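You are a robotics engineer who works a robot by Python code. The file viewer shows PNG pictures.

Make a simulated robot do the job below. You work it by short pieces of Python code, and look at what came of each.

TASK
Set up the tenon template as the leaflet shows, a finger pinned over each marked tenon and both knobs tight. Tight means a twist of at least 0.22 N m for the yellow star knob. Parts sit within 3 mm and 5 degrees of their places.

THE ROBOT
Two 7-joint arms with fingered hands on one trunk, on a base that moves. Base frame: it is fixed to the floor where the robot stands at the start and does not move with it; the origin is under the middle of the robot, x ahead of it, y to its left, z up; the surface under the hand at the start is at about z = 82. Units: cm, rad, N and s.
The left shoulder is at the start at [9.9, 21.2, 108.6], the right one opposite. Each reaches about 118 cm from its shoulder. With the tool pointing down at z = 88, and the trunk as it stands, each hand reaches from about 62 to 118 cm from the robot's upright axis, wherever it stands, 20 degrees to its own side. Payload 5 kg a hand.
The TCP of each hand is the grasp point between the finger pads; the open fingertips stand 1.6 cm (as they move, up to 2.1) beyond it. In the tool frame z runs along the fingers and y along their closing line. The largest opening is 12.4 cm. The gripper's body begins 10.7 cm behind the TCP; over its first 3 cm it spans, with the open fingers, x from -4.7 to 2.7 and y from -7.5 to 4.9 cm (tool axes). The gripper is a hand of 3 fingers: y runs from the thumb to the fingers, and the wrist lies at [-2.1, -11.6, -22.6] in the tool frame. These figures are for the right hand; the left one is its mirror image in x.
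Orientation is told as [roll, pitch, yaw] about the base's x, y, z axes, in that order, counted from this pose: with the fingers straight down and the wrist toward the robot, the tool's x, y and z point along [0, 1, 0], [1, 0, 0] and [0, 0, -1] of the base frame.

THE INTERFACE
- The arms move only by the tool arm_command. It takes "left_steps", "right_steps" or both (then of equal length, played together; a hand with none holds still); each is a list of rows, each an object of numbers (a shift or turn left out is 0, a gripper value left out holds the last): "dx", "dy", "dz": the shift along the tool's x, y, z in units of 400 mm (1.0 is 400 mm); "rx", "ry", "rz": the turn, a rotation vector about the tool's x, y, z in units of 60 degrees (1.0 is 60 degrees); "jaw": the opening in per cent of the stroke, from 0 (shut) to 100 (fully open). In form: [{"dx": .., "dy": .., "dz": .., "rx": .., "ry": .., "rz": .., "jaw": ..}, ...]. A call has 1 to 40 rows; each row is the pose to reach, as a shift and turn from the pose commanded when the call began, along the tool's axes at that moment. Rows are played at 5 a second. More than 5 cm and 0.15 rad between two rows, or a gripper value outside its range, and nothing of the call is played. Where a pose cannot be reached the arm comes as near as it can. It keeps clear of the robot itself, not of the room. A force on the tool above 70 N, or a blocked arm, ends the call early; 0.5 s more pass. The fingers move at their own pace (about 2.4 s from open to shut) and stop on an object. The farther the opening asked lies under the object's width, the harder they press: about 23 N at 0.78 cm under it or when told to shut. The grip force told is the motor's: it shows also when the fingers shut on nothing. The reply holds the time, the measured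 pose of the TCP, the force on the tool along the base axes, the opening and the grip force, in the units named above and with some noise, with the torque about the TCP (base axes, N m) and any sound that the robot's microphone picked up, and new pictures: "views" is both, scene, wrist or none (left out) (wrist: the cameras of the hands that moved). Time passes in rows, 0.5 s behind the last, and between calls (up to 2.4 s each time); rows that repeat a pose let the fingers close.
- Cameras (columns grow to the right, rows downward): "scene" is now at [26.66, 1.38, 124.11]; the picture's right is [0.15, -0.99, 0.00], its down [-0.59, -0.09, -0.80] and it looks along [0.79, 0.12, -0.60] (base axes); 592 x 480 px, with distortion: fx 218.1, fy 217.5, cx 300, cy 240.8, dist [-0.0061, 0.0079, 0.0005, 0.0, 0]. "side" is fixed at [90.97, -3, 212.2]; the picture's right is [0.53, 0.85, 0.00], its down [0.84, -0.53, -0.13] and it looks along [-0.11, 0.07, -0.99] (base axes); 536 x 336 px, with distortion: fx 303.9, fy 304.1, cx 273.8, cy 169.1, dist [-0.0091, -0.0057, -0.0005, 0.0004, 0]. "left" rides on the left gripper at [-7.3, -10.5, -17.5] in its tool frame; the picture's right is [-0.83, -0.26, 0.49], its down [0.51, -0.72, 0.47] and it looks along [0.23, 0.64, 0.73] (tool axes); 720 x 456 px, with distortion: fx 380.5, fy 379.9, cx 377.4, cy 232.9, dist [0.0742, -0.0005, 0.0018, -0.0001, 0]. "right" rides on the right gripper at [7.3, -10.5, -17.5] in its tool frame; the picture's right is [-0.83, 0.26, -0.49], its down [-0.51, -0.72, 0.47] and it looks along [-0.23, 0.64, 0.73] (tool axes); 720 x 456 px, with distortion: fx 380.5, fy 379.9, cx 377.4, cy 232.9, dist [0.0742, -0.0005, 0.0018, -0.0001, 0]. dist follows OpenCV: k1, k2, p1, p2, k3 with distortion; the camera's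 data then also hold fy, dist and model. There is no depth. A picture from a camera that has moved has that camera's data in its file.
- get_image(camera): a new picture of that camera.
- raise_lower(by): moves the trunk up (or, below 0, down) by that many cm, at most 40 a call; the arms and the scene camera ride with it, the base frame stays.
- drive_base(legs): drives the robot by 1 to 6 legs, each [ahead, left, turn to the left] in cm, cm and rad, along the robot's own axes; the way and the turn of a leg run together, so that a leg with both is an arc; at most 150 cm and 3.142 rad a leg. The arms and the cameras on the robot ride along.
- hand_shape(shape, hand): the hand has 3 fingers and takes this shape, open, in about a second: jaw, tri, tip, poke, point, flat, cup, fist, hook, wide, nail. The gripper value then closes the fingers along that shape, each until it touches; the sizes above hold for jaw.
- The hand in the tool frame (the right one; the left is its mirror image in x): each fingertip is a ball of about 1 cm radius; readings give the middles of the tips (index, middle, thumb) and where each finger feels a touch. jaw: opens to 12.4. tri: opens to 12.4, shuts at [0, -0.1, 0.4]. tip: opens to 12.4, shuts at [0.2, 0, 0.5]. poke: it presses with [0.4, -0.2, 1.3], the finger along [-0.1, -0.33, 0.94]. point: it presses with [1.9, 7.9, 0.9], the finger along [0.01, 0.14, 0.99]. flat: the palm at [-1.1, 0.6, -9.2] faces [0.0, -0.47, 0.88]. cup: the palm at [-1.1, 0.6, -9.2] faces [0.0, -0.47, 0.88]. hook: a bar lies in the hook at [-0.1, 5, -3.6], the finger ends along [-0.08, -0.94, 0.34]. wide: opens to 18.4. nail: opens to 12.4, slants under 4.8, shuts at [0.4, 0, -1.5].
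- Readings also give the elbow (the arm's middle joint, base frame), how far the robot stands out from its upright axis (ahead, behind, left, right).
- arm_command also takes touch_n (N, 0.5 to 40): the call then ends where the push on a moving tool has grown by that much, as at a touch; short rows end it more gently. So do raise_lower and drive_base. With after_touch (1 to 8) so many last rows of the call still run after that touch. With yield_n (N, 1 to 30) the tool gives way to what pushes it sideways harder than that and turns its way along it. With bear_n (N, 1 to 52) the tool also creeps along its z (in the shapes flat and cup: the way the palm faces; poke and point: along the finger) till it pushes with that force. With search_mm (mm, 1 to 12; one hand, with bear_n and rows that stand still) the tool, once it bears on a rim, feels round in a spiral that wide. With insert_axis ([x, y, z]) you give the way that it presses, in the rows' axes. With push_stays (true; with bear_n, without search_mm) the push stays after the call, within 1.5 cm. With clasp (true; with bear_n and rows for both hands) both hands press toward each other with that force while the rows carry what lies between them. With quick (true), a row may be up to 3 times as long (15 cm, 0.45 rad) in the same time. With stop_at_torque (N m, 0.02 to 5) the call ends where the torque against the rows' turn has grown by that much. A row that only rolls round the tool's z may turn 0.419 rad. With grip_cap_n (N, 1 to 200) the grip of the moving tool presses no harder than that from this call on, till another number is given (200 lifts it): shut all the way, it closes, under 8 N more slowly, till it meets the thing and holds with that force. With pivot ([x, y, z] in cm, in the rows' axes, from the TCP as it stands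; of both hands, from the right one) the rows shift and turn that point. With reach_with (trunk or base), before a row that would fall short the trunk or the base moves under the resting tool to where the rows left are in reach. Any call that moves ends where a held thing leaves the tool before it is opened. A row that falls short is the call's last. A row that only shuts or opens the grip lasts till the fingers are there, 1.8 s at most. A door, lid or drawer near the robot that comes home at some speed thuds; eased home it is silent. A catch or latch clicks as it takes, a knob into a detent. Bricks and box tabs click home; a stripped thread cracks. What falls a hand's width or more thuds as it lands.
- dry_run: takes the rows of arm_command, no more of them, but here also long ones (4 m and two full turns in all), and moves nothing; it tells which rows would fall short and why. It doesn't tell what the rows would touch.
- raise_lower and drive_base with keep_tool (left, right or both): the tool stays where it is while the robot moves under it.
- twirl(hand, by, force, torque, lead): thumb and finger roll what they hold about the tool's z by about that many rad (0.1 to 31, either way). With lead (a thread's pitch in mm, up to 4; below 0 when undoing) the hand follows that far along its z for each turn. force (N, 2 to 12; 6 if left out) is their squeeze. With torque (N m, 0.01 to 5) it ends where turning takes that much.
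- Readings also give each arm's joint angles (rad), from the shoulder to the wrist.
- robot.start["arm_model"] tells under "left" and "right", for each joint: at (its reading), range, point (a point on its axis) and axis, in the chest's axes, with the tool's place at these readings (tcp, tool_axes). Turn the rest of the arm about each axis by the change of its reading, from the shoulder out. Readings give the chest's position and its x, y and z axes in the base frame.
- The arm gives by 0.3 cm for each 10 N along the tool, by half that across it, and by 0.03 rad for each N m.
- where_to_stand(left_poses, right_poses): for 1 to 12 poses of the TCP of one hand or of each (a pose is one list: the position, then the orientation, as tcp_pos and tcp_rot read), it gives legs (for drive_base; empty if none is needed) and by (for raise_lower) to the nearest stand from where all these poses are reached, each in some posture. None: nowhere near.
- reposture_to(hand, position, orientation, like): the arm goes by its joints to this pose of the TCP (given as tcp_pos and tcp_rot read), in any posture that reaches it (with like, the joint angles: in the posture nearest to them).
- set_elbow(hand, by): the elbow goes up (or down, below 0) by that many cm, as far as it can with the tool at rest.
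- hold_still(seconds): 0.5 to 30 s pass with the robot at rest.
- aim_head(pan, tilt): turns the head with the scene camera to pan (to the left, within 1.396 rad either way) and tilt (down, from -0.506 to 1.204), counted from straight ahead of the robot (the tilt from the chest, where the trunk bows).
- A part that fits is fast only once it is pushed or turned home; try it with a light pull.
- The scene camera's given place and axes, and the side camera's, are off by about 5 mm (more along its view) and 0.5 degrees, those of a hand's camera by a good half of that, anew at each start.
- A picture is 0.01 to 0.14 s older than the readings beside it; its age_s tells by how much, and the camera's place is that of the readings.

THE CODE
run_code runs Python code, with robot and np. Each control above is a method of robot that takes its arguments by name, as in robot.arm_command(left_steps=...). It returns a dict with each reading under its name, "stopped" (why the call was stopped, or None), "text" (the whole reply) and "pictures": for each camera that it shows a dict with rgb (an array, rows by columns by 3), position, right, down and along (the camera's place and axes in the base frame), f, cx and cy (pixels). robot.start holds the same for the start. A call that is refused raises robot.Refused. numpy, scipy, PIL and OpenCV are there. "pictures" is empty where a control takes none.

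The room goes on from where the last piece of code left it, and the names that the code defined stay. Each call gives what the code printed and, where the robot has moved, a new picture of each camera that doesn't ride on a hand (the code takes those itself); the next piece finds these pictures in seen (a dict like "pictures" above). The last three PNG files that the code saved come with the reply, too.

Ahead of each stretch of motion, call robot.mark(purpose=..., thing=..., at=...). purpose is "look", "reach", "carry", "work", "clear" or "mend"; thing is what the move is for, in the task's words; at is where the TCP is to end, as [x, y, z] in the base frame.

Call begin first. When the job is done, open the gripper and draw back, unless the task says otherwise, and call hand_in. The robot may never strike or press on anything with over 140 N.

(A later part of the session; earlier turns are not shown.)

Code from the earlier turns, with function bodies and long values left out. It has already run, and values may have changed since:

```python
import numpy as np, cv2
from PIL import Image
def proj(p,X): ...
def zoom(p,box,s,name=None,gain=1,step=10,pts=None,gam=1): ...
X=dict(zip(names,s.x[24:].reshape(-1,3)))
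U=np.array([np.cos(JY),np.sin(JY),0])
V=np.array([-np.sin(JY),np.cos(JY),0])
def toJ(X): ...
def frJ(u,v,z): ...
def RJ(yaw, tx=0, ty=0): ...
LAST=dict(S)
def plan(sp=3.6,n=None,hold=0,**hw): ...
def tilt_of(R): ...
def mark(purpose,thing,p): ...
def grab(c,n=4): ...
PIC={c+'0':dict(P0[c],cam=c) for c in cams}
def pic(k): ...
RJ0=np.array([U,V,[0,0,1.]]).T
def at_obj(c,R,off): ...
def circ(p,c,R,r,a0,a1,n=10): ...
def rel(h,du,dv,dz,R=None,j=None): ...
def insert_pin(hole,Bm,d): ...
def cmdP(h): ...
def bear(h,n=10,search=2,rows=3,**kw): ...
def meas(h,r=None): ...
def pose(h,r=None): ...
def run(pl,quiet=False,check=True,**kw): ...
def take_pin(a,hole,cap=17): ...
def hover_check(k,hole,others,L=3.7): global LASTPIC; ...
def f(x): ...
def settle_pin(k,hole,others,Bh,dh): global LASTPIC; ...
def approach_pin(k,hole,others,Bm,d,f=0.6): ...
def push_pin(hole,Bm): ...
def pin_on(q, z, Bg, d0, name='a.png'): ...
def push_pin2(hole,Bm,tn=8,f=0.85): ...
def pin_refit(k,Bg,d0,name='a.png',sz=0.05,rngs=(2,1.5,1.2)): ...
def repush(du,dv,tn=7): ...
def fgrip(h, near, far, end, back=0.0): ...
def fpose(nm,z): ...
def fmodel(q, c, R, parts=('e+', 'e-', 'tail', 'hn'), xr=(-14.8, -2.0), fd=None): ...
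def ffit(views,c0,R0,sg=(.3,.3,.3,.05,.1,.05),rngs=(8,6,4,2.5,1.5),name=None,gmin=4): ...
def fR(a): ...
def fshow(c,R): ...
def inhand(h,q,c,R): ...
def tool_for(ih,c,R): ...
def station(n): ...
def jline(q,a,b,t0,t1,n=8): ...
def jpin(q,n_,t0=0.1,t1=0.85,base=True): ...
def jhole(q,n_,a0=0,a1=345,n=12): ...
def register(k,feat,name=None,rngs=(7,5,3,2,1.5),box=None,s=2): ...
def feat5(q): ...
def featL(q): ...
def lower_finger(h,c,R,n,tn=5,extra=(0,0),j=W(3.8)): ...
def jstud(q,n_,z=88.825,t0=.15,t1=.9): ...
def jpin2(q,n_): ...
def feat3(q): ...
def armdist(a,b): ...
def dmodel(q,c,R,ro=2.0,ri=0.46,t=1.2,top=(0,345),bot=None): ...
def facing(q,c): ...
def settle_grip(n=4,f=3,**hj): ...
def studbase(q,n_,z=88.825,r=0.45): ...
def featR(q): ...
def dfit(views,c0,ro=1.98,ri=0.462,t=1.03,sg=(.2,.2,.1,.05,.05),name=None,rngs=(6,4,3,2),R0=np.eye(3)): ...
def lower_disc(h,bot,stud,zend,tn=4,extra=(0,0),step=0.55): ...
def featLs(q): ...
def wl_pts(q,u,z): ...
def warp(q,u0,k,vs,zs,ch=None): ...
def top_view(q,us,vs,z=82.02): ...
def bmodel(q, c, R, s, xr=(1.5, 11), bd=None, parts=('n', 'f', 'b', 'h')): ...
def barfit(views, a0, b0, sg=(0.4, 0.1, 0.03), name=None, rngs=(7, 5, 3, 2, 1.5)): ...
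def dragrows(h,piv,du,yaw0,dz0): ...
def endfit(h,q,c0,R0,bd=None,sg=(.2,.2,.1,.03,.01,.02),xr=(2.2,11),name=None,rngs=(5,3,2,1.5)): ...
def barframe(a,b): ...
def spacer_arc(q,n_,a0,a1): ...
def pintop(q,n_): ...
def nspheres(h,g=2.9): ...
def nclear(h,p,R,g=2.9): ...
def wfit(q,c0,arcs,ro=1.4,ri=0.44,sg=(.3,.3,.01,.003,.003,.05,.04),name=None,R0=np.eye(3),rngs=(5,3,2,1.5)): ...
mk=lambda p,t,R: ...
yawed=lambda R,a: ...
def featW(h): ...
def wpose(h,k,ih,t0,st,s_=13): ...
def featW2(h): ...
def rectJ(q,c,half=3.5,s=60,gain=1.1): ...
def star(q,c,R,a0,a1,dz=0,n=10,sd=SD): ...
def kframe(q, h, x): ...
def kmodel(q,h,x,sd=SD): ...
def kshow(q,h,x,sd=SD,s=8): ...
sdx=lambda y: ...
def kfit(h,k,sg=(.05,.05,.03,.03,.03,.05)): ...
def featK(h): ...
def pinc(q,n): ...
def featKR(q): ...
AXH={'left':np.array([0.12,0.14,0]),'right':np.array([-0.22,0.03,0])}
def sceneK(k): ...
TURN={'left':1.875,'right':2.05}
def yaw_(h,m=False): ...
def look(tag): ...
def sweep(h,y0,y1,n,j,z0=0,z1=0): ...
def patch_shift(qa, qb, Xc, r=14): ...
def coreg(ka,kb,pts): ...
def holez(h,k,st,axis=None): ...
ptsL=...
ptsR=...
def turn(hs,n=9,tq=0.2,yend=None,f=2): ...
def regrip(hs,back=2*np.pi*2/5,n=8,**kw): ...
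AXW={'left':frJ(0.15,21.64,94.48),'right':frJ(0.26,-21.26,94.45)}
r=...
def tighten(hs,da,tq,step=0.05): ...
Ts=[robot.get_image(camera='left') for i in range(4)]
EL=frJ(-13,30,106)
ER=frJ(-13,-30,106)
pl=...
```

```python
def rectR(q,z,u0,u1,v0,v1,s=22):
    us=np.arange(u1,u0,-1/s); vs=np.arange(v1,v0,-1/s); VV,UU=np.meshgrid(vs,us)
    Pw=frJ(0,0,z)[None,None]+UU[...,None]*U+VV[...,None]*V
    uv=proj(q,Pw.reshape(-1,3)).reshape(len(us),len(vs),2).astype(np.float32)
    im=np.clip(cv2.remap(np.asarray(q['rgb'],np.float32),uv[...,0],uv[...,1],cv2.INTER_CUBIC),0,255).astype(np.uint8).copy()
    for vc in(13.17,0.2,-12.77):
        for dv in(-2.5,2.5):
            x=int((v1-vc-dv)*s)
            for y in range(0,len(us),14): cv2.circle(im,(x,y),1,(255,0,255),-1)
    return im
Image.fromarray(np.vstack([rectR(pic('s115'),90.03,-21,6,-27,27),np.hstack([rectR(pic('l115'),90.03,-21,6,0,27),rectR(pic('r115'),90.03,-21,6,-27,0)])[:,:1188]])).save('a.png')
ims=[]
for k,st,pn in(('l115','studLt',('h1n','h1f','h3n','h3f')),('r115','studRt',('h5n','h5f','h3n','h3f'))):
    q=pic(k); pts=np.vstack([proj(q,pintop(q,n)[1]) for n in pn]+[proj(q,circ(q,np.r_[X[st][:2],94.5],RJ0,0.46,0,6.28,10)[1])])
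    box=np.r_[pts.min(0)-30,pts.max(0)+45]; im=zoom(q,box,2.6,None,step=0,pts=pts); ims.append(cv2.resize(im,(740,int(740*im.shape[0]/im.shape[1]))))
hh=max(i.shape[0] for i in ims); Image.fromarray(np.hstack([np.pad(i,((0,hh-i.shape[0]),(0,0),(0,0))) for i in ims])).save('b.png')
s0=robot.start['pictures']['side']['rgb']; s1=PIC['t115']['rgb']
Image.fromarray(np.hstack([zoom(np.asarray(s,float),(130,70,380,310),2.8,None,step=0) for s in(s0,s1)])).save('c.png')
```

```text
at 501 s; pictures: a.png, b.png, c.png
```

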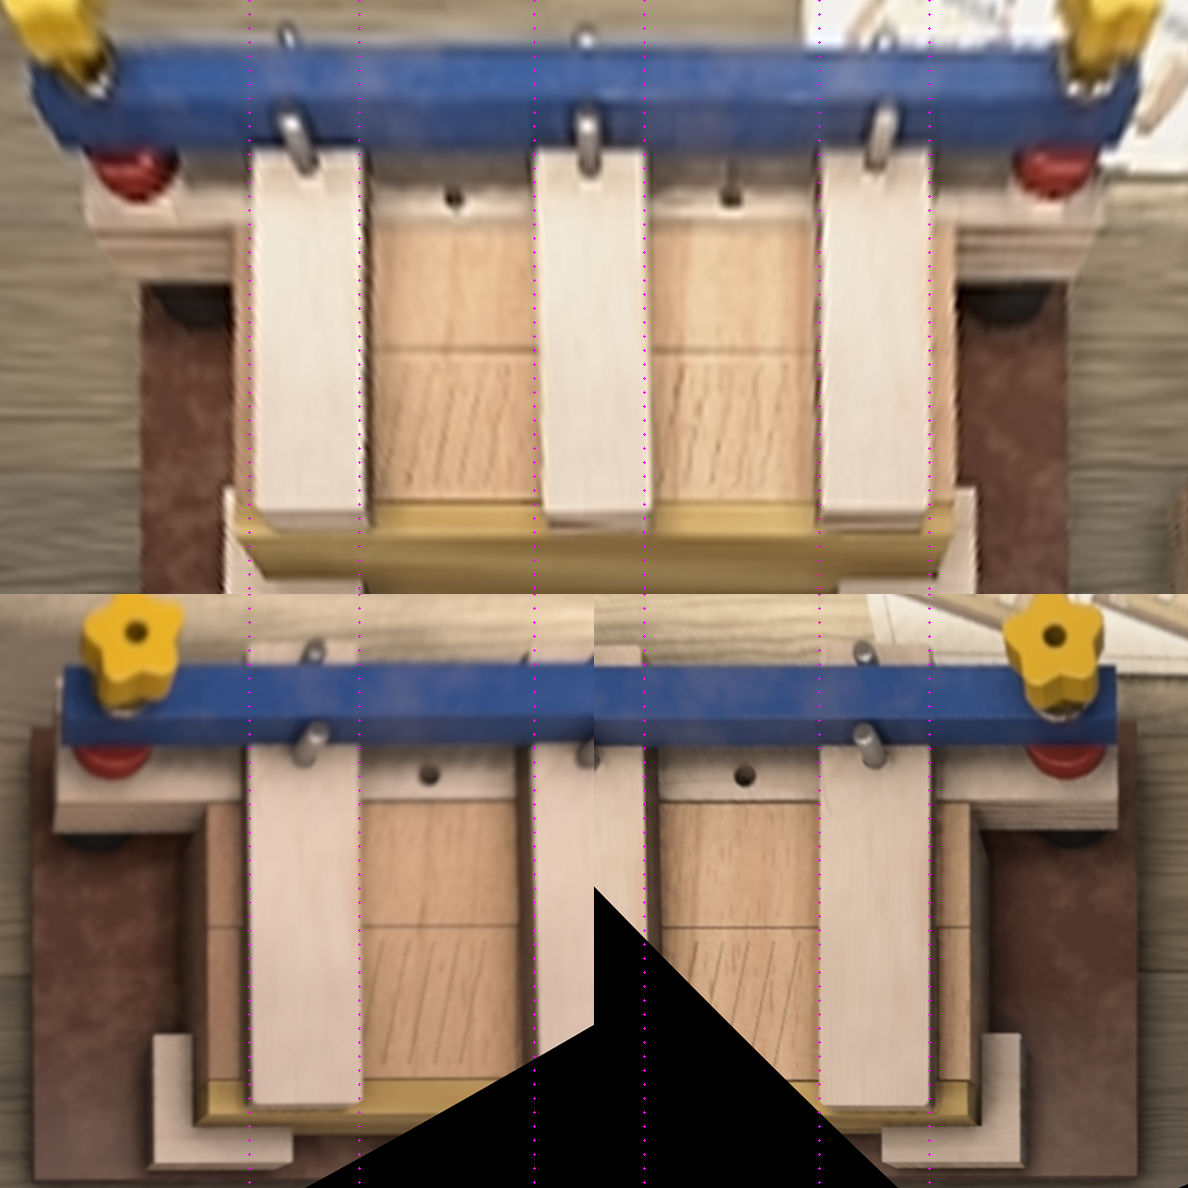

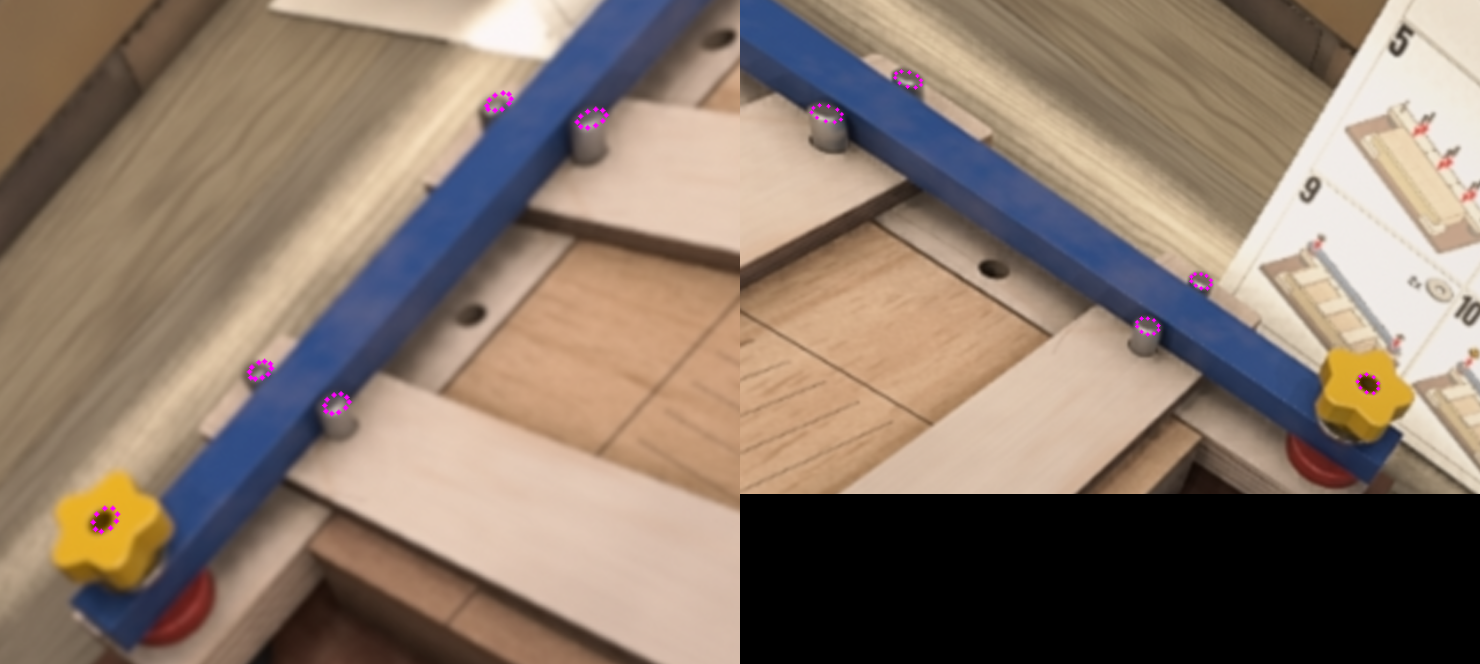

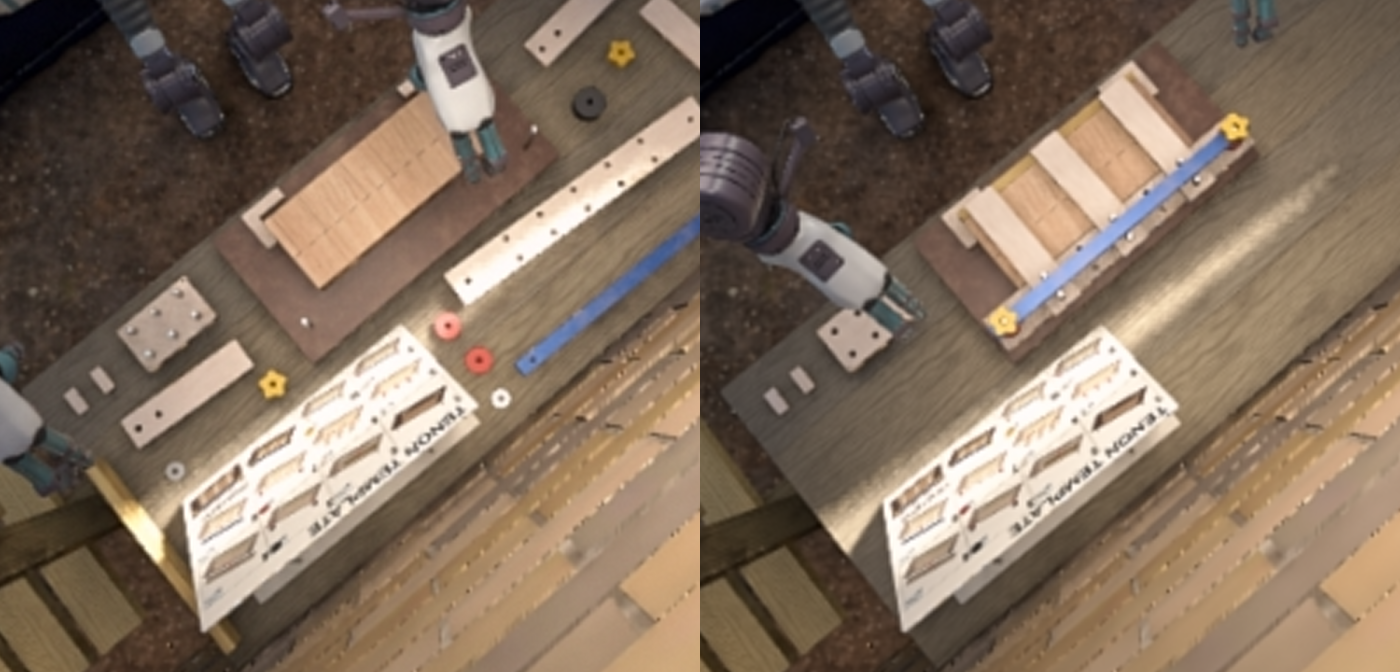

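Request:
hand_in()

```text
Handed in.
```

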